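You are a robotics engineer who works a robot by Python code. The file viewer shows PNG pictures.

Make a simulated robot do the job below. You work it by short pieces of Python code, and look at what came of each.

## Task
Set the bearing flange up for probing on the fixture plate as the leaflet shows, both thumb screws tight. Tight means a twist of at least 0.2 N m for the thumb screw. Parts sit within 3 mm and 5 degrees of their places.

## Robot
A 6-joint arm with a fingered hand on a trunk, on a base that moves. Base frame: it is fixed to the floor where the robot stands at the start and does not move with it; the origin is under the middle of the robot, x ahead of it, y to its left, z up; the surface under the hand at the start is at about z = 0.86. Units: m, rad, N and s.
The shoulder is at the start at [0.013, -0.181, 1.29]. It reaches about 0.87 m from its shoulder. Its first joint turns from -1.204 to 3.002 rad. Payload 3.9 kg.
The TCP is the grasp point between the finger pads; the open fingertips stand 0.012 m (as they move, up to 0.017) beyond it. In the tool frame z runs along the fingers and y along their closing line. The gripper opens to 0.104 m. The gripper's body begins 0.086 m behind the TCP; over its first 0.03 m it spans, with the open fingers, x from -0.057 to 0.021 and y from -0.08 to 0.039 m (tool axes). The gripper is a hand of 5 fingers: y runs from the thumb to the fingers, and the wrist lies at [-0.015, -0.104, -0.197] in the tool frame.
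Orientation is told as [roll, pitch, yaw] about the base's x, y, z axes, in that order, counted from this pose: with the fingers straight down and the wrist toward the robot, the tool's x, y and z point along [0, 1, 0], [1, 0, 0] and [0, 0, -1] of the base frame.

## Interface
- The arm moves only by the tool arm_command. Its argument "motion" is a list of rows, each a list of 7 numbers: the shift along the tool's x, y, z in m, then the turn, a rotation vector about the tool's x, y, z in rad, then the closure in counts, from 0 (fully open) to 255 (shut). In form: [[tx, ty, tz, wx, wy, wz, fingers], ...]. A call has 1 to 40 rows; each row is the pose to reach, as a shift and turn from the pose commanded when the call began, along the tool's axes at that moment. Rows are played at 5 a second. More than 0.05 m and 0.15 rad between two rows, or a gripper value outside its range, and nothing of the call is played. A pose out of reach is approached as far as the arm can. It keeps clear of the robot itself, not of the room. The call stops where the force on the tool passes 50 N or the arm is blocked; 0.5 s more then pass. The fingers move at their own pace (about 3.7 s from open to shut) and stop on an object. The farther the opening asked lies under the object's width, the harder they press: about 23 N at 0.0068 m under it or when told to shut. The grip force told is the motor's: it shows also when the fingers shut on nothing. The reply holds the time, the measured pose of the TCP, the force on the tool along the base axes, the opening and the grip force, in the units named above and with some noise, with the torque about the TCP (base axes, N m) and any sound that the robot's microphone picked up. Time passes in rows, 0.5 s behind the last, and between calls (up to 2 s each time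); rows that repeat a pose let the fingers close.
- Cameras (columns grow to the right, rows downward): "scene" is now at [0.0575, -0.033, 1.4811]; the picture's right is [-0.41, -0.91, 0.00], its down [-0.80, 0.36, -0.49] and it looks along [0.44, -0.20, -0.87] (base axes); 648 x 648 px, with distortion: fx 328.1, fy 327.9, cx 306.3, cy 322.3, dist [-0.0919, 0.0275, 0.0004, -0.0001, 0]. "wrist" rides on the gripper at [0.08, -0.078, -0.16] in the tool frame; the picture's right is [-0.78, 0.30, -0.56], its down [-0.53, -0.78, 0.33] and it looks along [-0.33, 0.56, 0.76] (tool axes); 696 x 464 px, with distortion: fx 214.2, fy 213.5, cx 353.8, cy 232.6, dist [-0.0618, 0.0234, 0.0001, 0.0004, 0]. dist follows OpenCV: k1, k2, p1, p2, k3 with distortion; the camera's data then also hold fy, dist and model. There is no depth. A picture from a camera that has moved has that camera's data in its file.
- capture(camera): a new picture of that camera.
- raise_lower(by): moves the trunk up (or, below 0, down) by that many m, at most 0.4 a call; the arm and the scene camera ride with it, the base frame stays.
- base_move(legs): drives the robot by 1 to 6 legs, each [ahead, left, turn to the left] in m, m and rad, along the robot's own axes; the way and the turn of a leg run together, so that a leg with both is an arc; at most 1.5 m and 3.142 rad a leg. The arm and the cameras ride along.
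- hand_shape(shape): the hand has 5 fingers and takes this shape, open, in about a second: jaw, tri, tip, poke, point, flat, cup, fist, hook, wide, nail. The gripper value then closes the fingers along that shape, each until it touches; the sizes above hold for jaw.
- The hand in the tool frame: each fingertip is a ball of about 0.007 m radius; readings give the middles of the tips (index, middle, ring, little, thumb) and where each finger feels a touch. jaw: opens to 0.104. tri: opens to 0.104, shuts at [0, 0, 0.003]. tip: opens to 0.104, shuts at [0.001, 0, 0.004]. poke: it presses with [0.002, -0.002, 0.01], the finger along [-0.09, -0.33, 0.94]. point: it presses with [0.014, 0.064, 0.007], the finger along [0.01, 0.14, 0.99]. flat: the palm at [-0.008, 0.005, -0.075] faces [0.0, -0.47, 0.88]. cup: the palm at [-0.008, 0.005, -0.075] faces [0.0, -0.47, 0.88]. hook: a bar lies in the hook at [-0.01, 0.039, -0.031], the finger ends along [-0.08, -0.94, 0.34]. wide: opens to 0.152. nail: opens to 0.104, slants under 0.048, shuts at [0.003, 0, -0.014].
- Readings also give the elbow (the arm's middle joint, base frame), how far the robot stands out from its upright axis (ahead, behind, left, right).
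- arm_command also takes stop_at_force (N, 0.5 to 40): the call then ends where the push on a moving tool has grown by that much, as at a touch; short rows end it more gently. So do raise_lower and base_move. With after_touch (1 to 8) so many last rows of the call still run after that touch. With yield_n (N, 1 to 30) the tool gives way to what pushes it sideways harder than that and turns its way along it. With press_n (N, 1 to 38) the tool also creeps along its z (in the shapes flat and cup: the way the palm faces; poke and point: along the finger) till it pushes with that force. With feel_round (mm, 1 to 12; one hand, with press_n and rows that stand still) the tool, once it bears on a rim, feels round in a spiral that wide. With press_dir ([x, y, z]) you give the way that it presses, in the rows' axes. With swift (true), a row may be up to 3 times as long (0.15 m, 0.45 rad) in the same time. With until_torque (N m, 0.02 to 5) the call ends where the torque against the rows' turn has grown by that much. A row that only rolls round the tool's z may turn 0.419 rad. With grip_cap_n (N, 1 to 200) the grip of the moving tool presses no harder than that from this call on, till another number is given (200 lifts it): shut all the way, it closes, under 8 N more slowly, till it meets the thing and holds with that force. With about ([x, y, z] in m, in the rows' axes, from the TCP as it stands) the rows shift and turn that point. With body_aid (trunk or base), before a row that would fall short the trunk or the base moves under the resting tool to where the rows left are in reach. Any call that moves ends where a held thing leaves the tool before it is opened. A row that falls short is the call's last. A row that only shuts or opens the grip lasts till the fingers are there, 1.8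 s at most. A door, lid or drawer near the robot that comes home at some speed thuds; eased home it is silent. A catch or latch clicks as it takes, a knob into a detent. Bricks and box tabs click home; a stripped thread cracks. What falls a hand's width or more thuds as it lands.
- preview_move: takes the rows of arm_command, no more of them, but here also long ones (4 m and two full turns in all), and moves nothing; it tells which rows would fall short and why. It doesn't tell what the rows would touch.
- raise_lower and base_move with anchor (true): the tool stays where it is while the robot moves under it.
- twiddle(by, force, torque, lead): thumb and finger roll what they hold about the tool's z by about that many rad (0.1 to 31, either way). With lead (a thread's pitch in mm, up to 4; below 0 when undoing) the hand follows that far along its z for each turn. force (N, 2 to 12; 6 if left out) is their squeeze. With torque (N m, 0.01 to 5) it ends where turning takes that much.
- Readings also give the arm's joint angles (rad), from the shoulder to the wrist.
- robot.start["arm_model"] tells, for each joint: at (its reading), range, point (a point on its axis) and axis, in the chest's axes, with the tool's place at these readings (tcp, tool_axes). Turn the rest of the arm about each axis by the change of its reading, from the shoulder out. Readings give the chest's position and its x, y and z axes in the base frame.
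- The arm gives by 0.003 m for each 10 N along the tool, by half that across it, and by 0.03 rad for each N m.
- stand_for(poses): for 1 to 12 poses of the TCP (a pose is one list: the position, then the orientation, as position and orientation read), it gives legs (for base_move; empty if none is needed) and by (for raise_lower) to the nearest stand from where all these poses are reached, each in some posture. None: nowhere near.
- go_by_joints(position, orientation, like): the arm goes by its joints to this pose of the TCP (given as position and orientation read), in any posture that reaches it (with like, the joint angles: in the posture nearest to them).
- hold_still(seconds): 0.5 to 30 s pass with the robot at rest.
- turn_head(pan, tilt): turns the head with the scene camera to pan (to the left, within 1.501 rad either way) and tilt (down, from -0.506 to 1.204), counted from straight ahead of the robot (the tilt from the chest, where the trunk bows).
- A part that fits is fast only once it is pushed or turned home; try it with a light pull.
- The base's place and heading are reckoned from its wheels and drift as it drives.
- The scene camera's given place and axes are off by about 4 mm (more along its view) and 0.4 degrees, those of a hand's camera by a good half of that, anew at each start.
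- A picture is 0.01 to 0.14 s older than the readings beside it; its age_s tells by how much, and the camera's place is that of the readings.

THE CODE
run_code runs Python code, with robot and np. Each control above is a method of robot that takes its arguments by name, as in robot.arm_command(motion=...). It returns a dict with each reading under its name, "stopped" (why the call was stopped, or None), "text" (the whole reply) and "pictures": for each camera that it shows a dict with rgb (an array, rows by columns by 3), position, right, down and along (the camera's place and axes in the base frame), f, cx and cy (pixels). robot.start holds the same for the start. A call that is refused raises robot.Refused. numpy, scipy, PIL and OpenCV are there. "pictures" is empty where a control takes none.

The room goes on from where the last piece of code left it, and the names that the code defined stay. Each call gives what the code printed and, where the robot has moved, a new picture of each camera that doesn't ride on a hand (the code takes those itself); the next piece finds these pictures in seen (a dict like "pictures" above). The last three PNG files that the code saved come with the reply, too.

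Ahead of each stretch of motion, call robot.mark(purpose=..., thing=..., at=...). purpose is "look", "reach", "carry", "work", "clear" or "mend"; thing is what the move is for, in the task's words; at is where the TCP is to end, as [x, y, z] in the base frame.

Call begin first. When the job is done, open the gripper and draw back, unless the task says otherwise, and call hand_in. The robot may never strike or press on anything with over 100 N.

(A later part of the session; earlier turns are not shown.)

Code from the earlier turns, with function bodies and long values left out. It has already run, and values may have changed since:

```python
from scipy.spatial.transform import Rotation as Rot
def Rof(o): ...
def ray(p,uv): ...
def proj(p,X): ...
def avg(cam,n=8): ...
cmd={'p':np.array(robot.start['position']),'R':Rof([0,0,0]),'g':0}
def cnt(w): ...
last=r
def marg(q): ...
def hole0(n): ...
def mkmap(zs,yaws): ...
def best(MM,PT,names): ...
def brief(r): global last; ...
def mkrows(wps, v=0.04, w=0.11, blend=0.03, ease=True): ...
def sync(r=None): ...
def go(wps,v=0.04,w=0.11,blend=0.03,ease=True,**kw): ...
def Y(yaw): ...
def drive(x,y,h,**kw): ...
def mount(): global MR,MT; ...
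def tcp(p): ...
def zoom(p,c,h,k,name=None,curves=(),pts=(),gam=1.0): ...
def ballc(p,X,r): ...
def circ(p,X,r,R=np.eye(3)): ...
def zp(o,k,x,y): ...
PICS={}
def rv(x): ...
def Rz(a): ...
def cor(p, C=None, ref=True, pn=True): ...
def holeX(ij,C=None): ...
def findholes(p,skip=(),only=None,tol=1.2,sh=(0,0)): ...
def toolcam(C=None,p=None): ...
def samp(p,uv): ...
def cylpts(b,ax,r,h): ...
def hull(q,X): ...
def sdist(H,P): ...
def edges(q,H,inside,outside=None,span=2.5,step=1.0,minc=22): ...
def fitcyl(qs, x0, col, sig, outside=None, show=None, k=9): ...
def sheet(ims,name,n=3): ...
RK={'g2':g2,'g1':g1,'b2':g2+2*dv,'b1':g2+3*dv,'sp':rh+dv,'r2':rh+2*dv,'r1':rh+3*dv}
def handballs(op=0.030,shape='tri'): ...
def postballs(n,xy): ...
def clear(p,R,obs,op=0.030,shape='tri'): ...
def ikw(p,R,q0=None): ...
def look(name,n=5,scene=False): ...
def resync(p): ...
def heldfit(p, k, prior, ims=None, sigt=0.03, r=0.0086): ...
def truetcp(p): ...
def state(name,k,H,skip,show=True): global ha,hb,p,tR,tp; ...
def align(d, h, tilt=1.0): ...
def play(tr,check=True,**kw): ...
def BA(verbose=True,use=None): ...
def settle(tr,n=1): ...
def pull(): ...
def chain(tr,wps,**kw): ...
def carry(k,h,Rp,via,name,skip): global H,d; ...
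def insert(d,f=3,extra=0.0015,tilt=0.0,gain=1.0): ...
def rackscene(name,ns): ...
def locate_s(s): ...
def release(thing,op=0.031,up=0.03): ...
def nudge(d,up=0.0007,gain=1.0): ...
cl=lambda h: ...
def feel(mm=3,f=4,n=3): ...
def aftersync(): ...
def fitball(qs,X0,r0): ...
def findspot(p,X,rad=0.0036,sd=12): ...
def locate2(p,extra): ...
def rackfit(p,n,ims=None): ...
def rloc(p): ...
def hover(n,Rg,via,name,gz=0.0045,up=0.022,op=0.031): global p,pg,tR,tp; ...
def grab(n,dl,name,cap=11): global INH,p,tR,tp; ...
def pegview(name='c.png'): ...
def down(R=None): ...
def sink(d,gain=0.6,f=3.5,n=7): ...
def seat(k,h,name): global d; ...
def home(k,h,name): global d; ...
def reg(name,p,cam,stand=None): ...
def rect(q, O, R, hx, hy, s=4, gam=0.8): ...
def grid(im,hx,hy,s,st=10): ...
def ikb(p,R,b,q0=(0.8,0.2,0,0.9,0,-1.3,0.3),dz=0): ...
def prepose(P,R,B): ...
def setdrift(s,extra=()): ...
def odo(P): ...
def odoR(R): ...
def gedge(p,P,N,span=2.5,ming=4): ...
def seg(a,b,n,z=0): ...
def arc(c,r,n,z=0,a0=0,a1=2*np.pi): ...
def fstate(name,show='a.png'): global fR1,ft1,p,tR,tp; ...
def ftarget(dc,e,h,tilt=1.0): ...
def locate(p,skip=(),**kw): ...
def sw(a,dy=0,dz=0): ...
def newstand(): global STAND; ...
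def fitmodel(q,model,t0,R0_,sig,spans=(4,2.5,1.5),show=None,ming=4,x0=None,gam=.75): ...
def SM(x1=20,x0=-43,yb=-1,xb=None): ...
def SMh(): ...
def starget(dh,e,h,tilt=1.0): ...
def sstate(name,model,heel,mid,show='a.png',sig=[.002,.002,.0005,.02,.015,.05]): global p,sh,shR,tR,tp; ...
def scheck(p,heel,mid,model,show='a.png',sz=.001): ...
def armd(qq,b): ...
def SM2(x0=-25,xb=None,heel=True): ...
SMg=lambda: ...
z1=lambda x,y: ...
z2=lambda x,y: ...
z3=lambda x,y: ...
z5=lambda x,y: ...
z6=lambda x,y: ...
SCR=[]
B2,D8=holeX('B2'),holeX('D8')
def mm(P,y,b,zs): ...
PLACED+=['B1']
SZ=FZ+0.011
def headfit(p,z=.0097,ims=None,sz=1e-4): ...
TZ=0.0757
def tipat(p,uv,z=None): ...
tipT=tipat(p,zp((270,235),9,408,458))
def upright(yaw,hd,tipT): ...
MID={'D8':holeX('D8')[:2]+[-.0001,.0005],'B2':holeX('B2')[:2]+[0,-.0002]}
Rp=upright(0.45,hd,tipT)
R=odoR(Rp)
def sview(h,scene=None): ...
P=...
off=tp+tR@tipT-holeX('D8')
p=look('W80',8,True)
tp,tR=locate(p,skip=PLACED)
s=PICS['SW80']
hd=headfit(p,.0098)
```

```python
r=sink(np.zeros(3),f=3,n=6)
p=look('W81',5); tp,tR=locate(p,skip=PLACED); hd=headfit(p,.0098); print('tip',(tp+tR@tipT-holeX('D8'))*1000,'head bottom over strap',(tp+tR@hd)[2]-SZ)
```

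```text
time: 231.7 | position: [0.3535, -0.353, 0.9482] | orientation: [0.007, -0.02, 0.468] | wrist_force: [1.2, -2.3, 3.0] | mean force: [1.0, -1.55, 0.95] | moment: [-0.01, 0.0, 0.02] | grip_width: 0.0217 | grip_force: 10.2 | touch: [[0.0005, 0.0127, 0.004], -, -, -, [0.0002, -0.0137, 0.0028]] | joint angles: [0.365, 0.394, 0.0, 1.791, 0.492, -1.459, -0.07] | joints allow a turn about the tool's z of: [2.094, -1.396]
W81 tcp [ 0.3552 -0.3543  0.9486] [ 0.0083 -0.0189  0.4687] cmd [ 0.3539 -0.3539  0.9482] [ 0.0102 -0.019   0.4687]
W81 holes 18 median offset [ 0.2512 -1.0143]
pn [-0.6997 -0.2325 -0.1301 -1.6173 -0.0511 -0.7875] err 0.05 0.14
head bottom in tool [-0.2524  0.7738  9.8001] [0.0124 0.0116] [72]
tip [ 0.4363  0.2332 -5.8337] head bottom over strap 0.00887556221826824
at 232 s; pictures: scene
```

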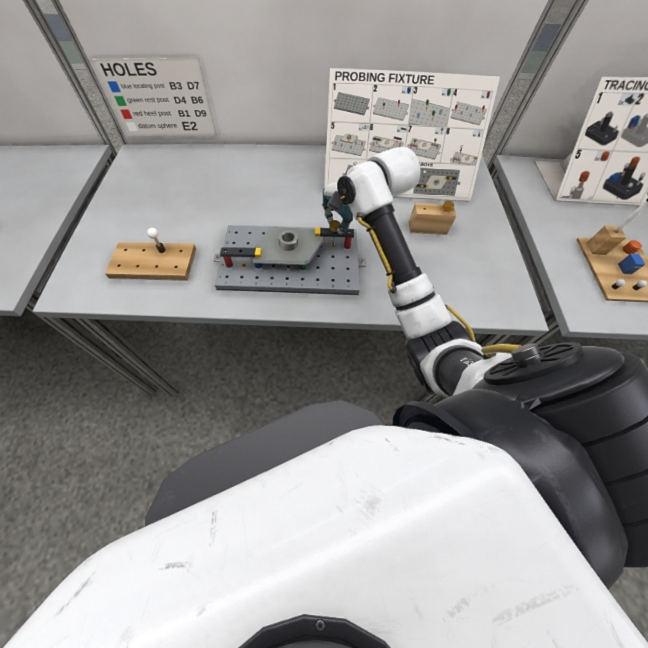

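```python
robot.mark(purpose='work',thing='thumb screw',at=list(cmd['p']-[0,0,.004]))
def headz(p,h,ims=None,z0=None):
    th=proj(toolcam(p=p),np.array(last['fingertips'][4]))
    x,ne=fitcyl([cor(p)],[*holeX(h)[:2],z0 or tp[2]-.0098,.0123,.0118,0,0],'y',[.0001,.0001,.005,.0002,.0003,1e-4,1e-4],outside=lambda c,P:np.linalg.norm(P-th)>11 and np.linalg.norm(P-th-[10,4])>12 and np.linalg.norm(P-th-[20,5])>12,show=ims)
    print('head bottom over strap top %.2f mm'%((x[2]-SZ)*1000),ne,'axis in tool',tR.T@(x[:3]-tp)*1000); return x[2]
headz(p,'D8')
r=robot.twiddle(by=12.5,force=6,torque=0.12,lead=1.0); print(r['text']); last=r
p=look('W82',5,True); tp,tR=locate(p,skip=PLACED); ims=[]; headz(p,'D8',ims); zoom(p,(340,280),(55,45),8,'a.png',gam=.7); zoom(PICS['SW82'],(332,232),(25,22),14,'b.png',gam=.65);
```

```text
head bottom over strap top 10.17 mm [73] axis in tool [0.3785 0.0759 8.4937]
time: 267.7
position: [0.3541, -0.3547, 0.9459]
orientation: [0.008, -0.019, 0.467]
wrist_force: [-0.1, 0.3, 0.4]
moment: [-0.03, 0.02, -0.01]
grip_width: 0.0255
grip_force: 0.2
shape: tip
fingertips: [[0.0059, 0.021, 0.0045], [-0.0075, -0.0028, -0.0507], [-0.0246, -0.0062, -0.0595], [-0.0368, -0.0054, -0.0666], [-0.0073, -0.0207, 0.0033]]
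joint angles: [0.361, 0.393, 0.0, 1.784, 0.492, -1.452, -0.073]
elbow: [-0.0156, -0.448, 1.0106]
trunk travel left (down, up): [-0.392, 0.065]
robot x, y, heading: [-0.2457, -0.1956, 0.287]
stands out: [0.576, 0.294, 0.295, 0.399]
chest position: [-0.2688, -0.2055, 1.2896]
chest axes: [[0.9591, 0.2828, -0.0132], [-0.2828, 0.9592, 0.0029], [0.0135, 0.001, 0.9999]]
head pan, tilt: [-0.426, 1.049]
fingers rolled: 12.497
strokes: 18
W82 tcp [ 0.3544 -0.3538  0.9447] [ 0.0084 -0.0161  0.4686] cmd [ 0.3539 -0.3539  0.9482] [ 0.0102 -0.019   0.4687]
W82 holes 18 median offset [-0.6992 -0.9717]
pn [ 0.0265 -0.833  -0.0621 -0.9582  0.1234 -0.5257] err 0.06 0.16
head bottom over strap top 7.26 mm [93] axis in tool [0.276  0.1767 7.5975]
a.png origin 285 235 k 8
b.png origin 307 210 k 14
at 268 s; pictures: scene, a.png, b.png
```

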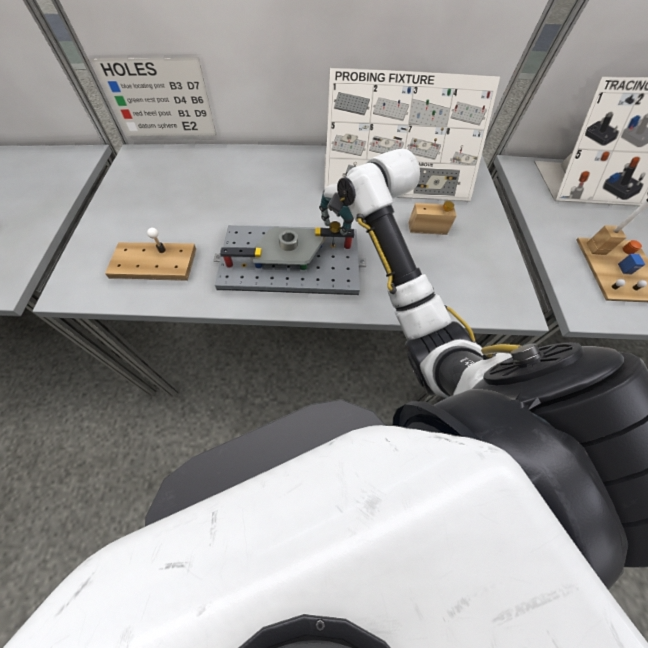

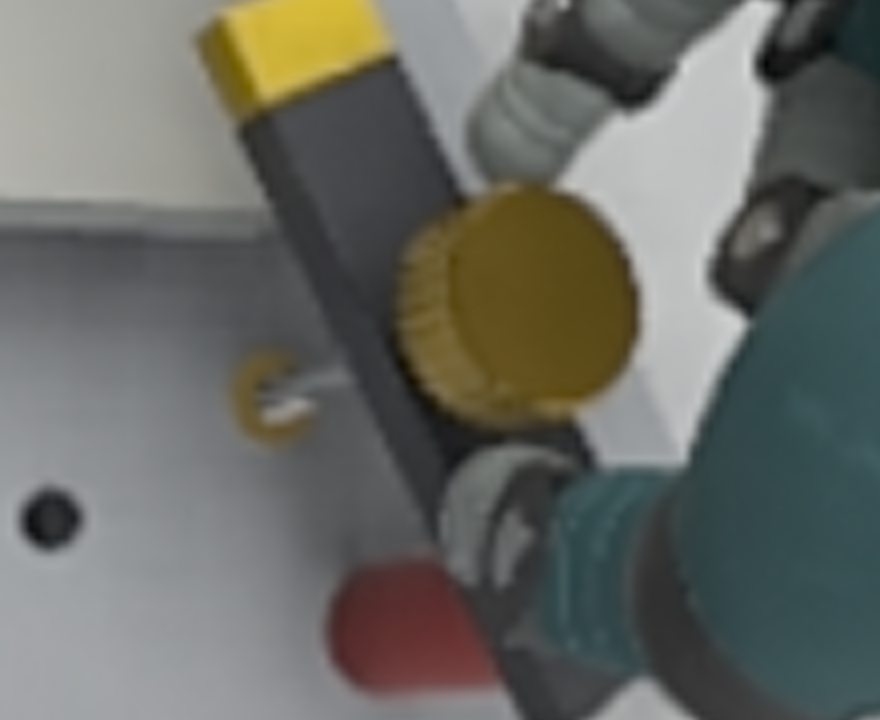

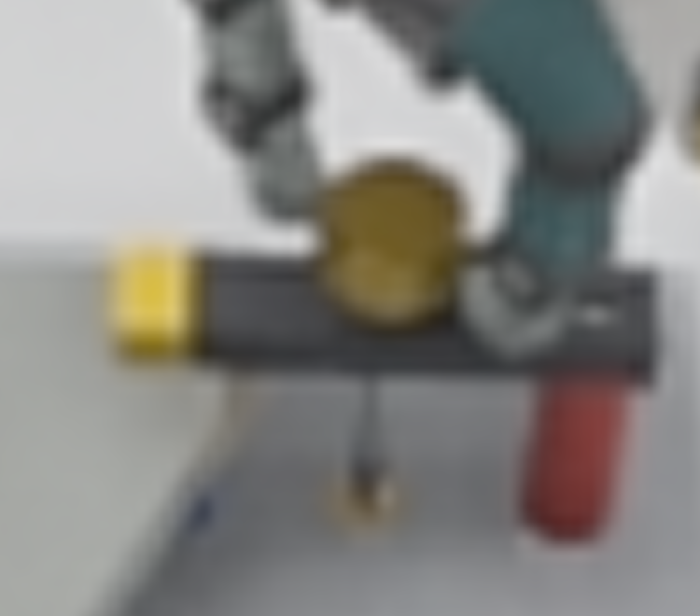

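```python
r=robot.twiddle(by=15,force=8,torque=0.3,lead=0.7); brief(r)
p=look('W83',5,True); tp,tR=locate(p,skip=PLACED); headz(p,'D8'); zoom(p,(340,280),(55,45),8,'a.png',gam=.7); zoom(PICS['SW83'],(332,232),(25,22),14,'b.png',gam=.65);
```

```text
time: 328.3 | position: [0.3466, -0.3522, 0.9431] | orientation: [0.003, 0.003, -0.918] | wrist_force: [0.5, -0.6, 0.4] | mean force: [-0.23, 0.26, -0.13] | moment: [0.0, 0.02, -0.06] | grip_width: 0.0319 | grip_force: 0.2 | touch: [[0.0038, 0.0186, 0.0032], -, -, -, -] | joint angles: [0.504, -0.019, 0.0, 1.508, -0.621, -1.705, 1.031] | fingers rolled: 14.992 | strokes: 20
W83 tcp [ 0.3458 -0.3509  0.9433] [ 0.003   0.0043 -0.9193] cmd [ 0.3539 -0.3539  0.9482] [ 0.0102 -0.019   0.4687]
W83 holes 12 median offset [-2.1176  1.8177]
pn [ 0.0397 -2.2615 -0.1998 -1.2093 -0.7607  1.8968] err 0.06 0.18
head bottom over strap top 4.98 mm [45] axis in tool [5.8435 5.5931 8.4395]
a.png origin 285 235 k 8
b.png origin 307 210 k 14
at 328 s; pictures: scene, a.png, b.png
```

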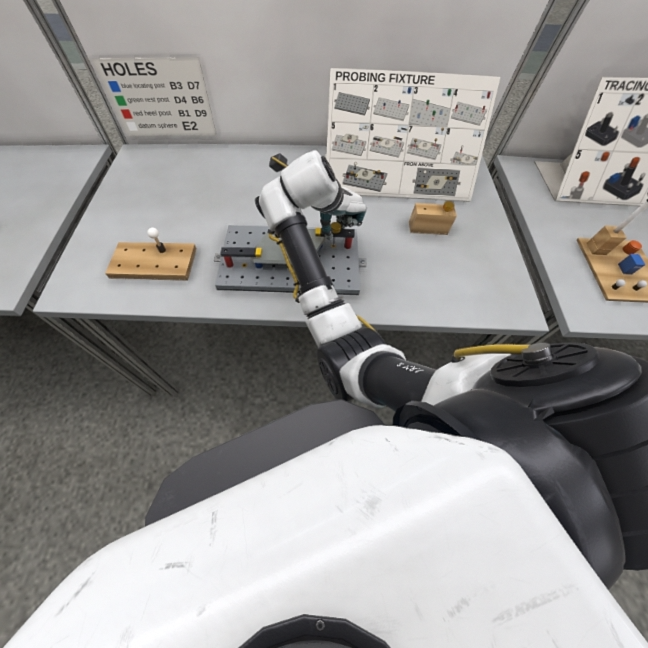

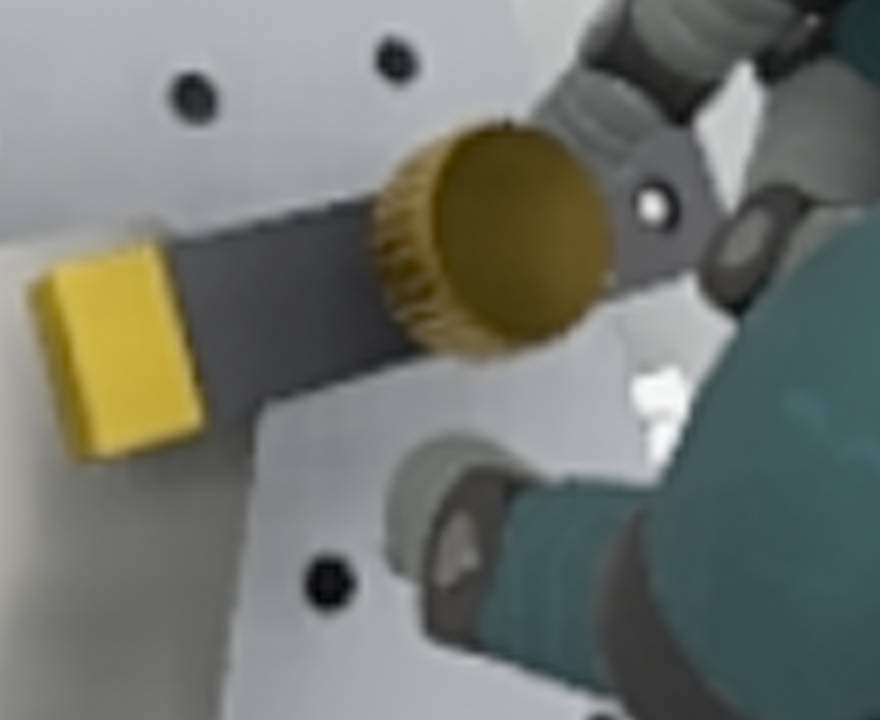

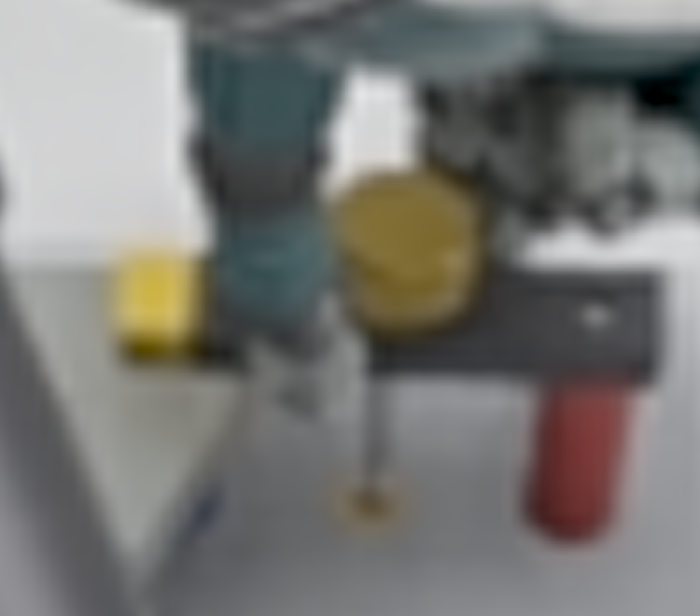

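```python
def fullsync():
    cmd['p']=(np.array(last['position'])+odo(tp))/2; cmd['R']=Rot.from_matrix([Rof(last['orientation']),odoR(tR)]).mean().as_matrix(); cmd['g']=cnt(last['grip_width'])
fullsync(); AX_=odo(np.r_[holeX('D8')[:2],SZ+.005+.0092]); g=cnt(.038); R=odoR(Y(0.15))
r=play([(AX_,cmd['R'],g)]+[(AX_,odoR(Y(y)),g) for y in np.linspace(-0.85,0.15,9)])
p=look('W84',5); tp,tR=locate(p,skip=PLACED); headz(p,'D8'); print(r['fingertips']); zoom(p,(340,280),(55,45),7,'a.png',gam=.7);
```

```text
time: 330.7 | position: [0.353, -0.3541, 0.9445] | orientation: [-0.007, 0.002, 0.171] | wrist_force: [-0.2, 0.1, 1.2] | moment: [0.0, 0.0, -0.03] | grip_width: 0.0374 | grip_force: 0.1 | joint angles: [0.367, 0.267, 0.0, 1.785, 0.178, -1.494, 0.15] | joints allow a turn about the tool's z of: [1.745, -1.745]
W84 tcp [ 0.3541 -0.3542  0.943 ] [-0.0083  0.0032  0.1688] cmd [ 0.3545 -0.3542  0.944 ] [0.     0.     0.1688]
W84 holes 17 median offset [ 0.4296 -0.5424]
pn [-0.4416 -0.2576  0.148   0.3552  0.2651  0.7516] err 0.04 0.1
head bottom over strap top 5.46 mm [85] axis in tool [-0.2231  0.7101  7.835 ]
[[0.0001, 0.0261, 0.0038], [-0.0089, -0.0039, -0.0477], [-0.0254, -0.0073, -0.055], [-0.0371, -0.0082, -0.0619], [0.0002, -0.0272, 0.0026]]
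a.png origin 285 235 k 7
at 331 s; pictures: scene, a.png
```

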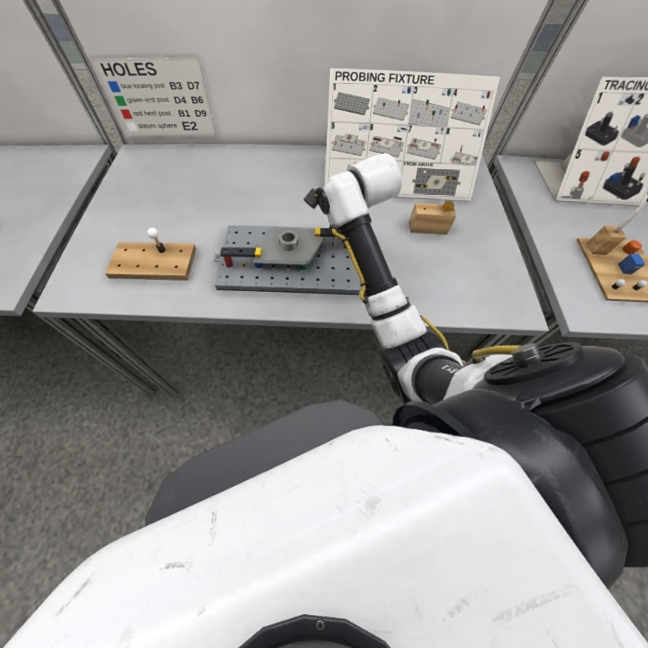

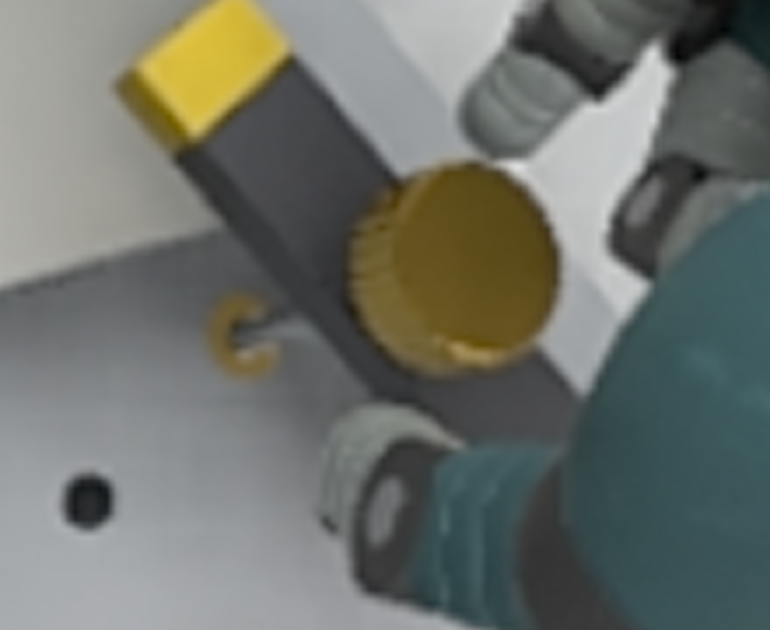

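```python
P=cmd['p']+cmd['R']@[0,.0005,-.0012]; R=cmd['R']
r=play([(P,R,cnt(.033)),(P,R,255),(P,R,255)],grip_cap_n=25); print(r['fingertips'])
pa_=look('W85',6)
r=play([(P,R@Rz(a),255) for a in np.arange(1,17)*0.035],until_torque=0.3); print(r['fingertips'])
p=look('W86',6); tp,tR=locate(p,skip=PLACED); headz(p,'D8')
sheet([zoom(q_,(345,275),(35,35),9,gam=.7) for q_ in(pa_,p)],'a.png',2)
```

```text
time: 332.5 | position: [0.354, -0.3545, 0.9442] | orientation: [-0.004, -0.001, 0.167] | wrist_force: [2.0, -0.5, 0.2] | mean force: [0.78, -0.04, 0.25] | moment: [0.0, -0.04, 0.01] | grip_width: 0.0205 | grip_force: 23.0 | touch: [[0.0007, 0.013, 0.0043], -, -, -, [0.0002, -0.0121, 0.002]] | joint angles: [0.367, 0.269, 0.0, 1.787, 0.18, -1.496, 0.154] | joints allow a turn about the tool's z of: [1.745, -1.745]
[[-0.0007, 0.0176, 0.0043], [-0.0084, -0.0043, -0.0543], [-0.0252, -0.0071, -0.0618], [-0.0356, -0.0082, -0.0671], [0.0003, -0.0168, 0.0024]]
W85 tcp [ 0.3543 -0.354   0.9447] [-0.0059  0.0027  0.1661] cmd [ 0.355  -0.3541  0.9452] [0.     0.     0.1688]
time: 338.2 | position: [0.3548, -0.3567, 0.9455] | orientation: [-0.005, -0.002, -0.388] | wrist_force: [-1.4, -5.1, -0.1] | moment: [-0.02, -0.02, 0.28] | grip_width: 0.0183 | grip_force: 23.8 | touch: [[0.0013, 0.0123, 0.0036], -, -, -, [0.0013, -0.0128, 0.0028]] | joint angles: [0.421, 0.086, 0.0, 1.682, -0.307, -1.562, 0.578] | joints allow a turn about the tool's z of: [1.222, -2.269]
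[[0.0015, 0.0161, 0.004], [-0.0077, -0.002, -0.0593], [-0.025, -0.0034, -0.0659], [-0.0367, -0.0062, -0.0712], [-0.0003, -0.0175, 0.0024]]
W86 tcp [ 0.3534 -0.3555  0.9444] [-0.0042  0.0006 -0.3862] cmd [ 0.355  -0.3541  0.9452] [ 0.      0.     -0.3912]
W86 holes 16 median offset [-1.0949  0.7601]
pn [ 0.6121 -0.5297  0.1595 -1.1788 -0.6973 -0.5284] err 0.06 0.21
head bottom over strap top 4.82 mm [62] axis in tool [ 2.0873 -0.4121 10.0524]
at 338 s; pictures: scene, a.png
```

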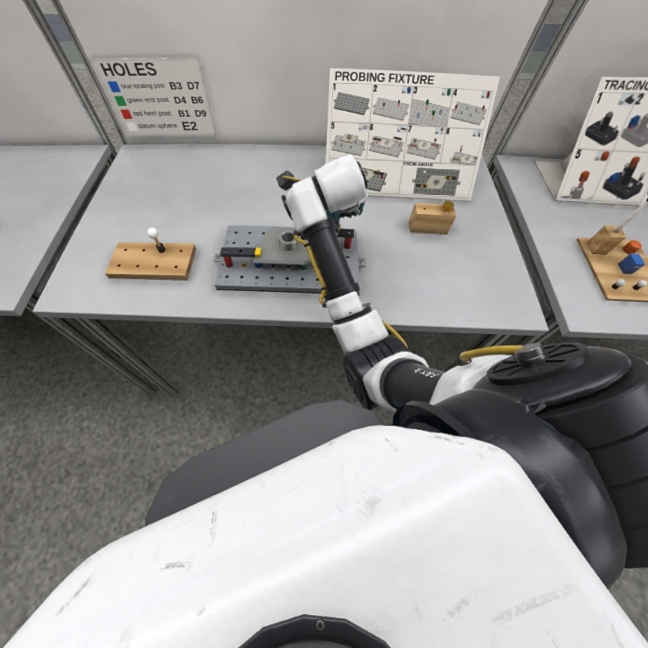

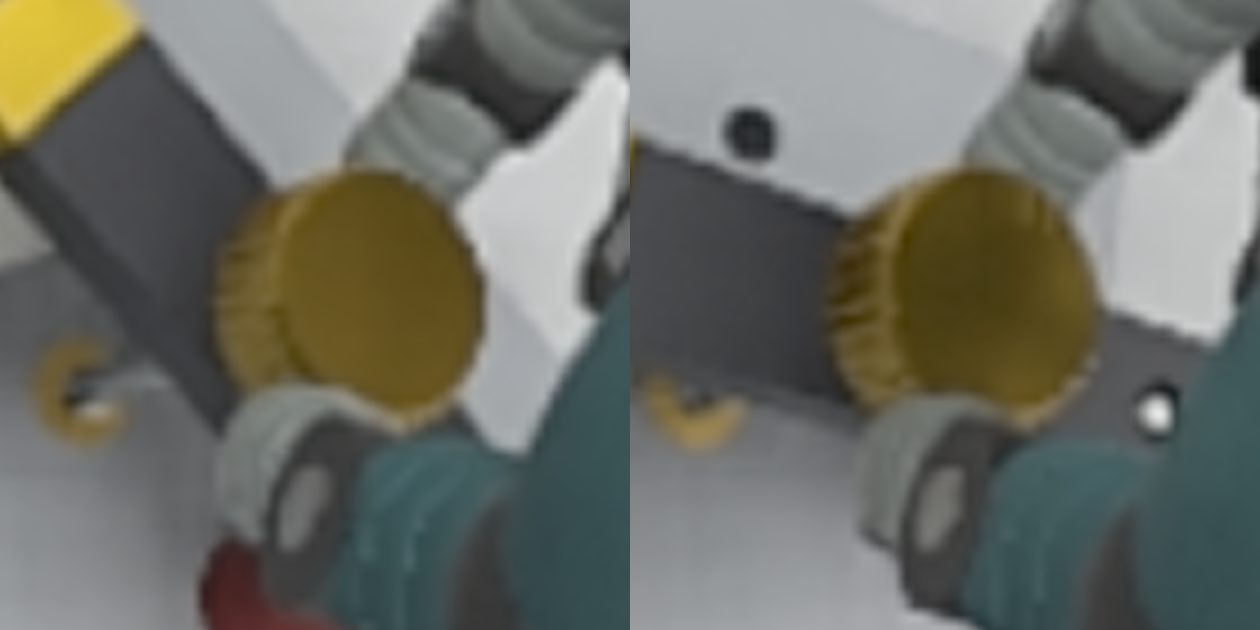

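```python
P=cmd['p']+[0,.0006,0]; R=cmd['R']
r=play([(P,R@Rz(a),255) for a in(.035,.07,.105,.14,.14,.14)],until_torque=0.06); print(r['fingertips'])
```

```text
time: 340.2 | position: [0.3528, -0.3561, 0.9452] | orientation: [-0.008, -0.002, -0.525] | wrist_force: [-5.6, -7.0, 0.4] | mean force: [-4.79, -6.09, 0.13] | moment: [0.0, -0.01, 0.28] | grip_width: 0.0187 | grip_force: 23.3 | touch: [[0.0015, 0.0116, 0.0037], -, -, -, [0.002, -0.0126, 0.0019]] | joint angles: [0.445, 0.052, 0.0, 1.634, -0.408, -1.59, 0.689] | joints allow a turn about the tool's z of: [1.047, -2.443]
[[0.002, 0.0163, 0.0039], [-0.0077, -0.002, -0.0593], [-0.025, -0.0034, -0.0659], [-0.0367, -0.0062, -0.0712], [-0.0003, -0.0175, 0.0024]]
at 340 s; pictures: scene
```

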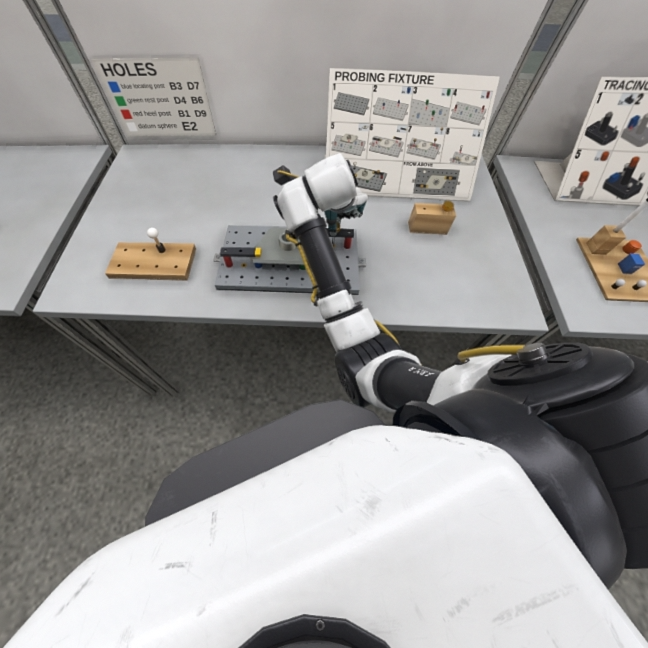

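```python
robot.mark(purpose='clear',thing='thumb screw',at=list(cmd['p']+[0,0,.035]))
P=cmd['p'].copy(); R=cmd['R']; g=cnt(.038)
r=play([(P,R,g)]+[(P+[0,0,z],R,g) for z in(.005,.018,.035)],grip_cap_n=10)
p=look('W87',4); tp,tR=locate(p,skip=PLACED); headz(p,'D8',z0=SZ+.005)
Rg=Y(-0.3); Ro=odoR(Rg); po=odo([SCR[1][0]-.001,SCR[1][1]+.001,.9398])
robot.mark(purpose='reach',thing='thumb screw',at=list(po))
r=play(mkrows([(po+[-0.003,0.012,.045],Ro,g),(po+[0,0,.028],None,None)],v=.035)+[(po+[0,0,z],Ro,g) for z in(.023,.02,.018)])
p=look('W88',5,True); tp,tR=truetcp(p); ims=[]; hd=headfit(p,(tp[2]+last['position'][2])/2-.9305,ims); sheet(ims,'a.png',1)
```

```text
time: 342.9 | position: [0.3543, -0.3533, 0.9798] | orientation: [-0.003, 0.002, -0.531] | wrist_force: [0.6, 1.3, 0.6] | moment: [0.02, -0.02, 0.03] | grip_width: 0.0397 | grip_force: 0.1 | joint angles: [0.501, 0.051, 0.0, 1.677, -0.408, -1.681, 0.658] | joints allow a turn about the tool's z of: [0.873, -2.269]
W87 tcp [ 0.3543 -0.3524  0.9794] [-0.0006  0.004  -0.5329] cmd [ 0.355  -0.3535  0.9802] [ 0.      0.     -0.5312]
W87 holes 17 median offset [-1.1039 -0.1617]
pn [-0.1076 -0.7586  0.085  -1.2951  1.1173  0.5973] err 0.05 0.11
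head bottom over strap top 5.03 mm [56] axis in tool [-0.3856  1.0303 44.7794]
time: 346.0 | position: [0.3938, -0.6487, 0.9586] | orientation: [0.001, 0.0, -0.284] | wrist_force: [0.5, -0.9, -0.3] | moment: [-0.04, 0.02, 0.02] | grip_width: 0.0397 | grip_force: 0.1 | joint angles: [0.337, 0.895, 0.0, 1.368, 0.59, -1.171, 0.435] | joints allow a turn about the tool's z of: [1.571, -1.047]
W88 tcp [ 0.3941 -0.6477  0.9573] [-0.      0.0015 -0.2821] cmd [ 0.3949 -0.6491  0.9578] [ 0.      0.     -0.2812]
head bottom in tool [-1.1321  1.823  27.4405] [0.0124 0.0123] [87]
at 346 s; pictures: scene, a.png
```

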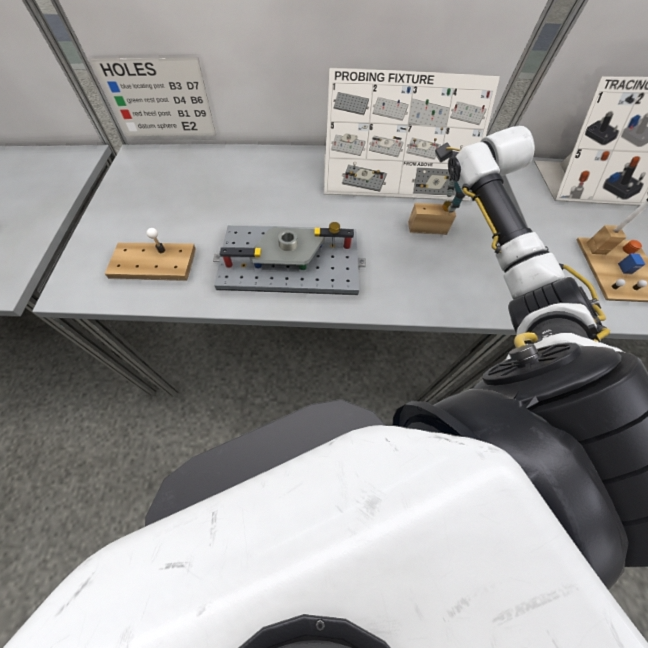

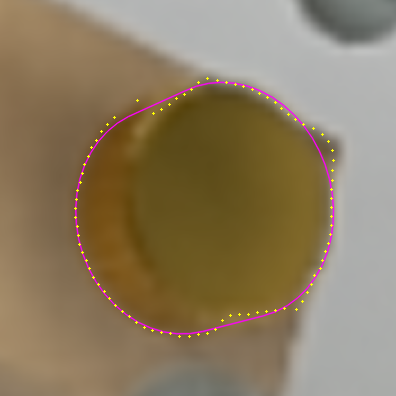

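```python
tg=cmd['p']+cmd['R']@[hd[0]*.55,hd[1]*.6,hd[2]-.0097]
r=play(mkrows([(tg,None,cnt(.035))],v=.008))
p=look('W89',4); tp,tR=truetcp(p); hd=headfit(p,(tp[2]+last['position'][2])/2-.9305)
tg=cmd['p']+cmd['R']@[hd[0]*.8,hd[1]*.7,hd[2]-.0097]
r=play([(tg,Ro,cnt(.031)),(tg,Ro,255),(tg,Ro,255)],grip_cap_n=10); print(r['fingertips'])
p=look('W90',4); tp,tR=truetcp(p); hd=headfit(p,.0098)
if 0.018<r['grip_width']<0.027 and abs(hd[0])<0.002:
    robot.mark(purpose='carry',thing='thumb screw',at=list(odo(holeX('B2')+[0,0,.07])))
    r=play([(tg+[0,0,z],Ro,255) for z in(.003,.008,.016,.026,.037,.048,.059,.072,.088,.102,.11)]); print(r['fingertips'])
    p=look('W91',6,True); zoom(p,(330,285),(60,50),9,'b.png',gam=.7); zoom(PICS['SW91'],(462,190),(35,45),10,'c.png',gam=.7)
E2=holeX('E2'); res=[]
for bx in(-0.28,-0.25,-0.22):
    for by in(0.05,0.1,0.15,0.2):
        b=(bx,by,0.27); m=[mm(B2,.45,b,(.94,1.03)),mm(B2,-.6,b,(.94,)),mm(RK['sp'],.3,b,(.9,.99)),mm(E2,.1,b,(.9,.99))]; res.append((min(m),*b,*m))
res.sort(reverse=True); print(np.array(res[:5]))
```

```text
time: 347.6 | position: [0.3925, -0.6511, 0.9418] | orientation: [0.001, -0.001, -0.284] | wrist_force: [-0.8, 0.2, 0.5] | moment: [0.01, -0.03, -0.01] | grip_width: 0.0357 | grip_force: 0.1 | joint angles: [0.326, 0.878, 0.0, 1.337, 0.578, -1.133, 0.424] | joints allow a turn about the tool's z of: [1.571, -1.047]
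W89 tcp [ 0.3931 -0.6494  0.9412] [ 0.0001 -0.0001 -0.2821] cmd [ 0.3957 -0.65    0.9401] [ 0.      0.     -0.2812]
head bottom in tool [ 1.1549  2.3014 11.0015] [0.0123 0.0121] [58]
time: 349.5 | position: [0.3953, -0.6509, 0.9392] | orientation: [0.001, 0.0, -0.284] | wrist_force: [-0.2, -0.3, -0.6] | mean force: [-0.01, -0.27, -0.36] | moment: [0.0, 0.01, -0.02] | grip_width: 0.0215 | grip_force: 9.9 | touch: [[0.0006, 0.0121, 0.004], -, -, -, [0.0, -0.014, 0.003]] | joint angles: [0.34, 0.866, 0.0, 1.321, 0.567, -1.131, 0.414] | joints allow a turn about the tool's z of: [1.571, -0.873]
[[0.0011, 0.0153, 0.0034], [-0.0084, -0.0035, -0.0549], [-0.0242, -0.0067, -0.062], [-0.0361, -0.0078, -0.0679], [0.0, -0.0192, 0.0029]]
W90 tcp [ 0.3965 -0.65    0.9388] [ 0.001  -0.0001 -0.2814] cmd [ 0.3975 -0.6496  0.9388] [ 0.      0.     -0.2812]
head bottom in tool [ 0.1504 -0.5319  9.7991] [0.0122 0.0127] [70]
time: 352.2 | position: [0.3959, -0.6489, 1.0506] | orientation: [0.001, -0.001, -0.284] | wrist_force: [-0.8, -0.6, -0.8] | moment: [-0.02, 0.01, 0.03] | grip_width: 0.0212 | grip_force: 9.9 | touch: [[0.0011, 0.0121, 0.0035], -, -, -, [0.0001, -0.0137, 0.0032]] | joint angles: [0.459, 0.988, 0.0, 1.459, 0.663, -1.368, 0.44] | joints allow a turn about the tool's z of: [1.571, -1.047]
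[[0.0011, 0.0153, 0.0034], [-0.0073, -0.0026, -0.0587], [-0.0246, -0.005, -0.0658], [-0.0366, -0.0051, -0.0703], [0.0, -0.0192, 0.0029]]
W91 tcp [ 0.3969 -0.6486  1.0501] [ 0.0001  0.002  -0.2823] cmd [ 0.3975 -0.6496  1.0488] [ 0.      0.     -0.2812]
b.png origin 270 235 k 9
c.png origin 427 145 k 10
[[ 0.2541 -0.25    0.15    0.27    0.2541  0.4153  0.3029  0.3111]
 [ 0.244  -0.28    0.1     0.27    0.4898  0.4254  0.244   0.2561]
 [ 0.2252 -0.28    0.15    0.27    0.4409  0.4604  0.3096  0.2252]
 [ 0.1971 -0.25    0.1     0.27    0.4974  0.377   0.1971  0.3355]
 [ 0.1715 -0.28    0.2     0.27    0.2945  0.4674  0.3206  0.1715]]
at 352 s; pictures: scene, b.png, c.png
```

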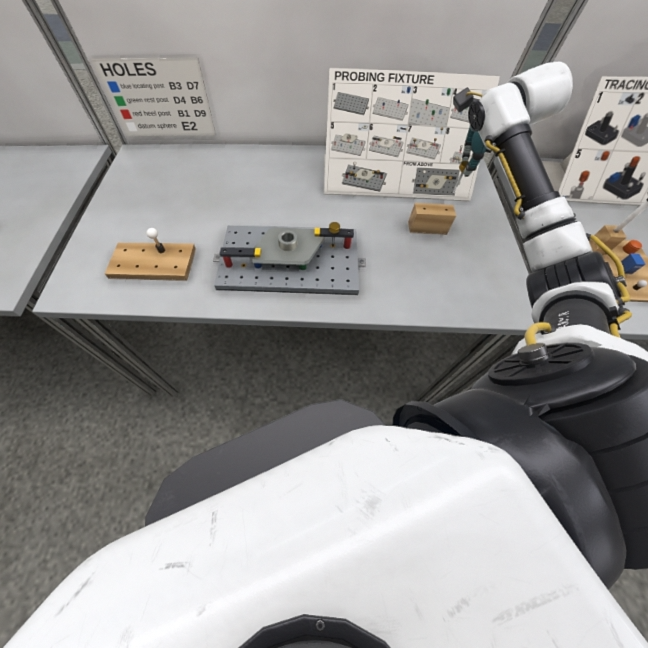

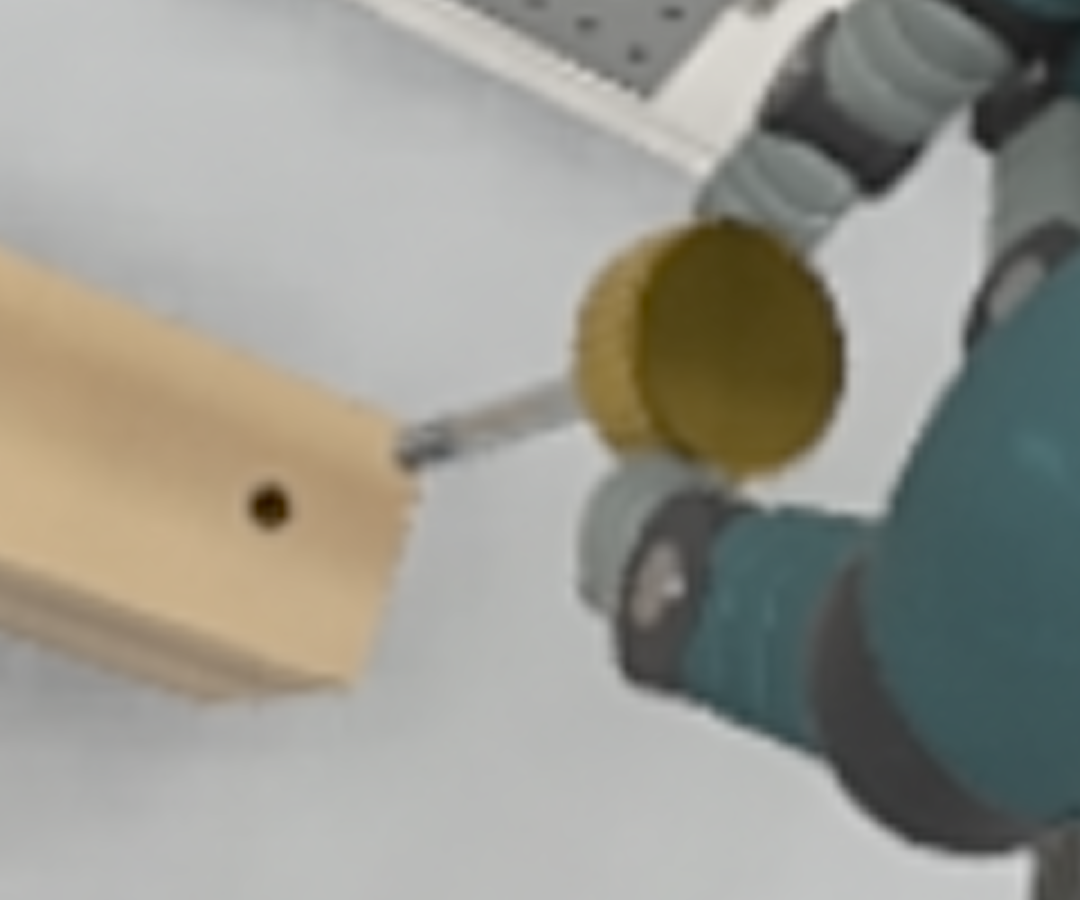

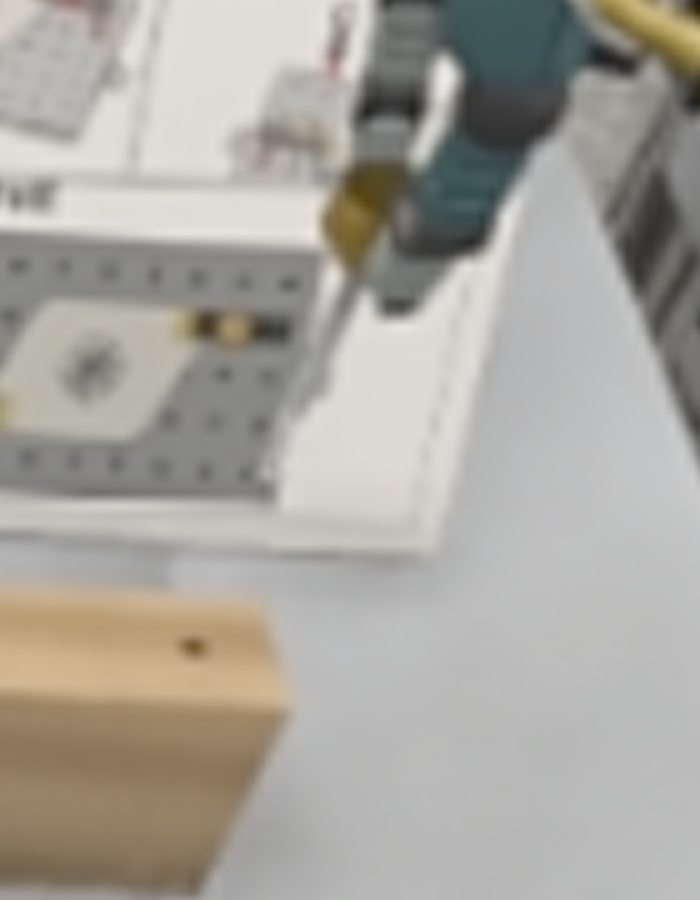

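```python
TZ=0.0751; tipT=tipat(p,zp((270,235),9,413,452)); hd=headfit(p,.0092); print(tipT*1000)
r=drive(-0.262,0.125,0.287); newstand()
s=reg('S92',avg('scene',5),'scene'); setdrift(s)
Rp=upright(0.3,hd,tipT); P=odo(np.r_[MID['B2'],SZ+.006]-Rp@tipT); R=odoR(Rp)
r=play(mkrows([(P+[0.004,-0.015,.028],R,None),(P+[0,0,.009],None,None)],v=.03)+[(P+[0,0,z],R,255) for z in(.005,.002,0)])
p=look('W93',8,True); tp,tR=locate(p,skip=PLACED); s=PICS['SW93']; findholes(s,skip=PLACED); locate_s(s); hd=headfit(p,.0092); sview('B2',s)
```

```text
head bottom in tool [ 0.1372 -0.548   9.2005] [0.0124 0.0115] [64]
[-0.0071  0.2477 75.1   ]
time: 355.0 | position: [0.3803, -0.3241, 1.0518] | orientation: [-0.003, 0.001, -0.273] | wrist_force: [0.2, -0.2, -0.1] | moment: [-0.01, -0.01, 0.04] | grip_width: 0.0214 | grip_force: 9.9 | touch: [[0.0005, 0.0123, 0.0035], -, -, -, [0.0005, -0.0137, 0.0034]] | joint angles: [0.461, 0.988, 0.0, 1.459, 0.661, -1.372, 0.438]
[-0.2617, 0.1252, 0.295] None
S92 holes 12 median offset [ 2.2166 -0.2554]
drift [ -4.7558  -7.9658 -21.9317] 17 rms 0.08723928052315075
time: 357.6 | position: [0.3253, -0.14, 1.0111] | orientation: [0.004, 0.01, 0.319] | wrist_force: [-0.3, -0.7, -0.8] | moment: [0.0, 0.01, -0.03] | grip_width: 0.0213 | grip_force: 10.3 | touch: [[0.0007, 0.0113, 0.0043], -, -, -, [0.0018, -0.0141, 0.0033]] | joint angles: [0.262, 0.857, 0.0, 1.895, 0.801, -1.401, 0.225] | joints allow a turn about the tool's z of: [1.571, -1.396]
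W93 tcp [ 0.3255 -0.1392  1.0098] [0.0031 0.0093 0.3191] cmd [ 0.3247 -0.1409  1.0109] [0.0022 0.0121 0.3219]
W93 holes 13 median offset [-0.4715 -1.3358]
pn [-0.6106 -1.3733  0.2485 -0.4072  0.4669 -0.3157] err 0.05 0.1
SW93 holes 8 median offset [ 0.0118 -0.0162]
head bottom in tool [ 0.7871 -0.2836  9.2002] [0.0125 0.0114] [67]
wrist origin 299 262 k 14
scene origin 361 200
tip rel strap hole [0.1984 0.3669 5.1303] rel insert [ 0.1984  0.1669 56.3303] axis [-0.0009  0.0093  1.    ]
at 358 s; pictures: scene, a.png
```

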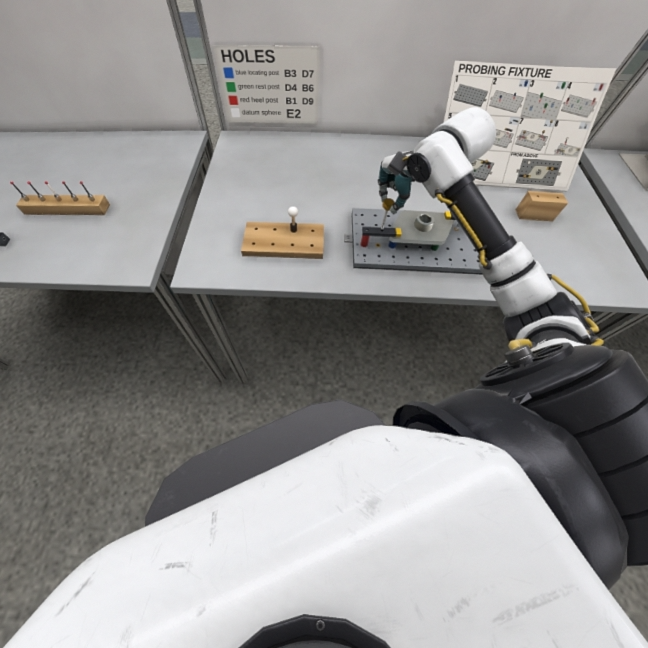

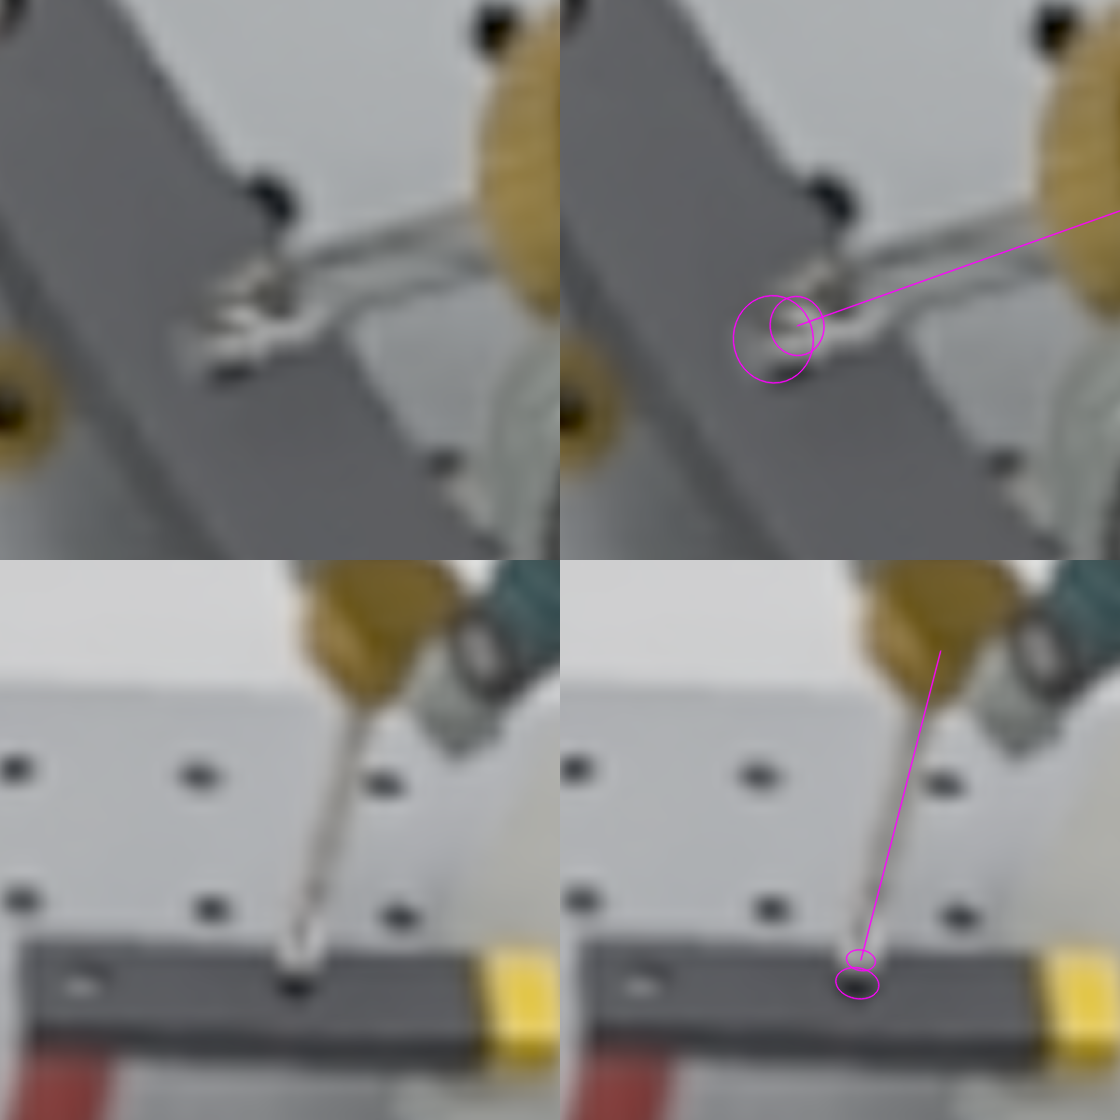

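```python
off=tp+tR@tipT-np.r_[MID['B2'],SZ]; P=cmd['p']-off*[1,1.3,0]
r=play([(P-[0,0,z],R,255) for z in(.002,.0035,.005,.0065,.008,.010,.013,.017,.022,.027,.032,.037,.042,.047,off[2]+.047)],stop_at_force=3)
p=look('W94',8,True); tp,tR=locate(p,skip=PLACED); s=PICS['SW94']; findholes(s,skip=PLACED); locate_s(s); sview('B2',s)
```

```text
time: 359.6 | position: [0.3231, -0.1418, 1.0041] | orientation: [0.004, 0.01, 0.319] | wrist_force: [0.1, 0.3, 0.1] | moment: [-0.02, 0.04, 0.02] | grip_width: 0.0212 | grip_force: 10.4 | touch: [[0.0008, 0.012, 0.004], -, -, -, [-0.0004, -0.0136, 0.0031]] | joint angles: [0.241, 0.857, 0.0, 1.892, 0.798, -1.381, 0.223] | joints allow a turn about the tool's z of: [1.571, -1.396] | stopped in row 7: the force on the tool changed by as much as was asked; the commanded pose now lies on the row's line, as far along as the tool got
W94 tcp [ 0.3244 -0.1402  1.0033] [0.004  0.0117 0.3206] cmd [ 0.3246 -0.1414  1.0041] [0.0022 0.0121 0.3219]
W94 holes 13 median offset [-0.2365 -1.521 ]
pn [-0.7429 -1.6113 -0.4286  0.0147 -0.1626 -1.8597] err 0.04 0.12
SW94 holes 8 median offset [-0.0146 -0.0242]
wrist origin 299 262 k 14
scene origin 362 202
tip rel strap hole [-1.2055 -0.939  -2.051 ] rel insert [-1.2055 -1.139  49.149 ] axis [0.0009 0.0088 1.    ]
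at 360 s; pictures: scene, a.png
```

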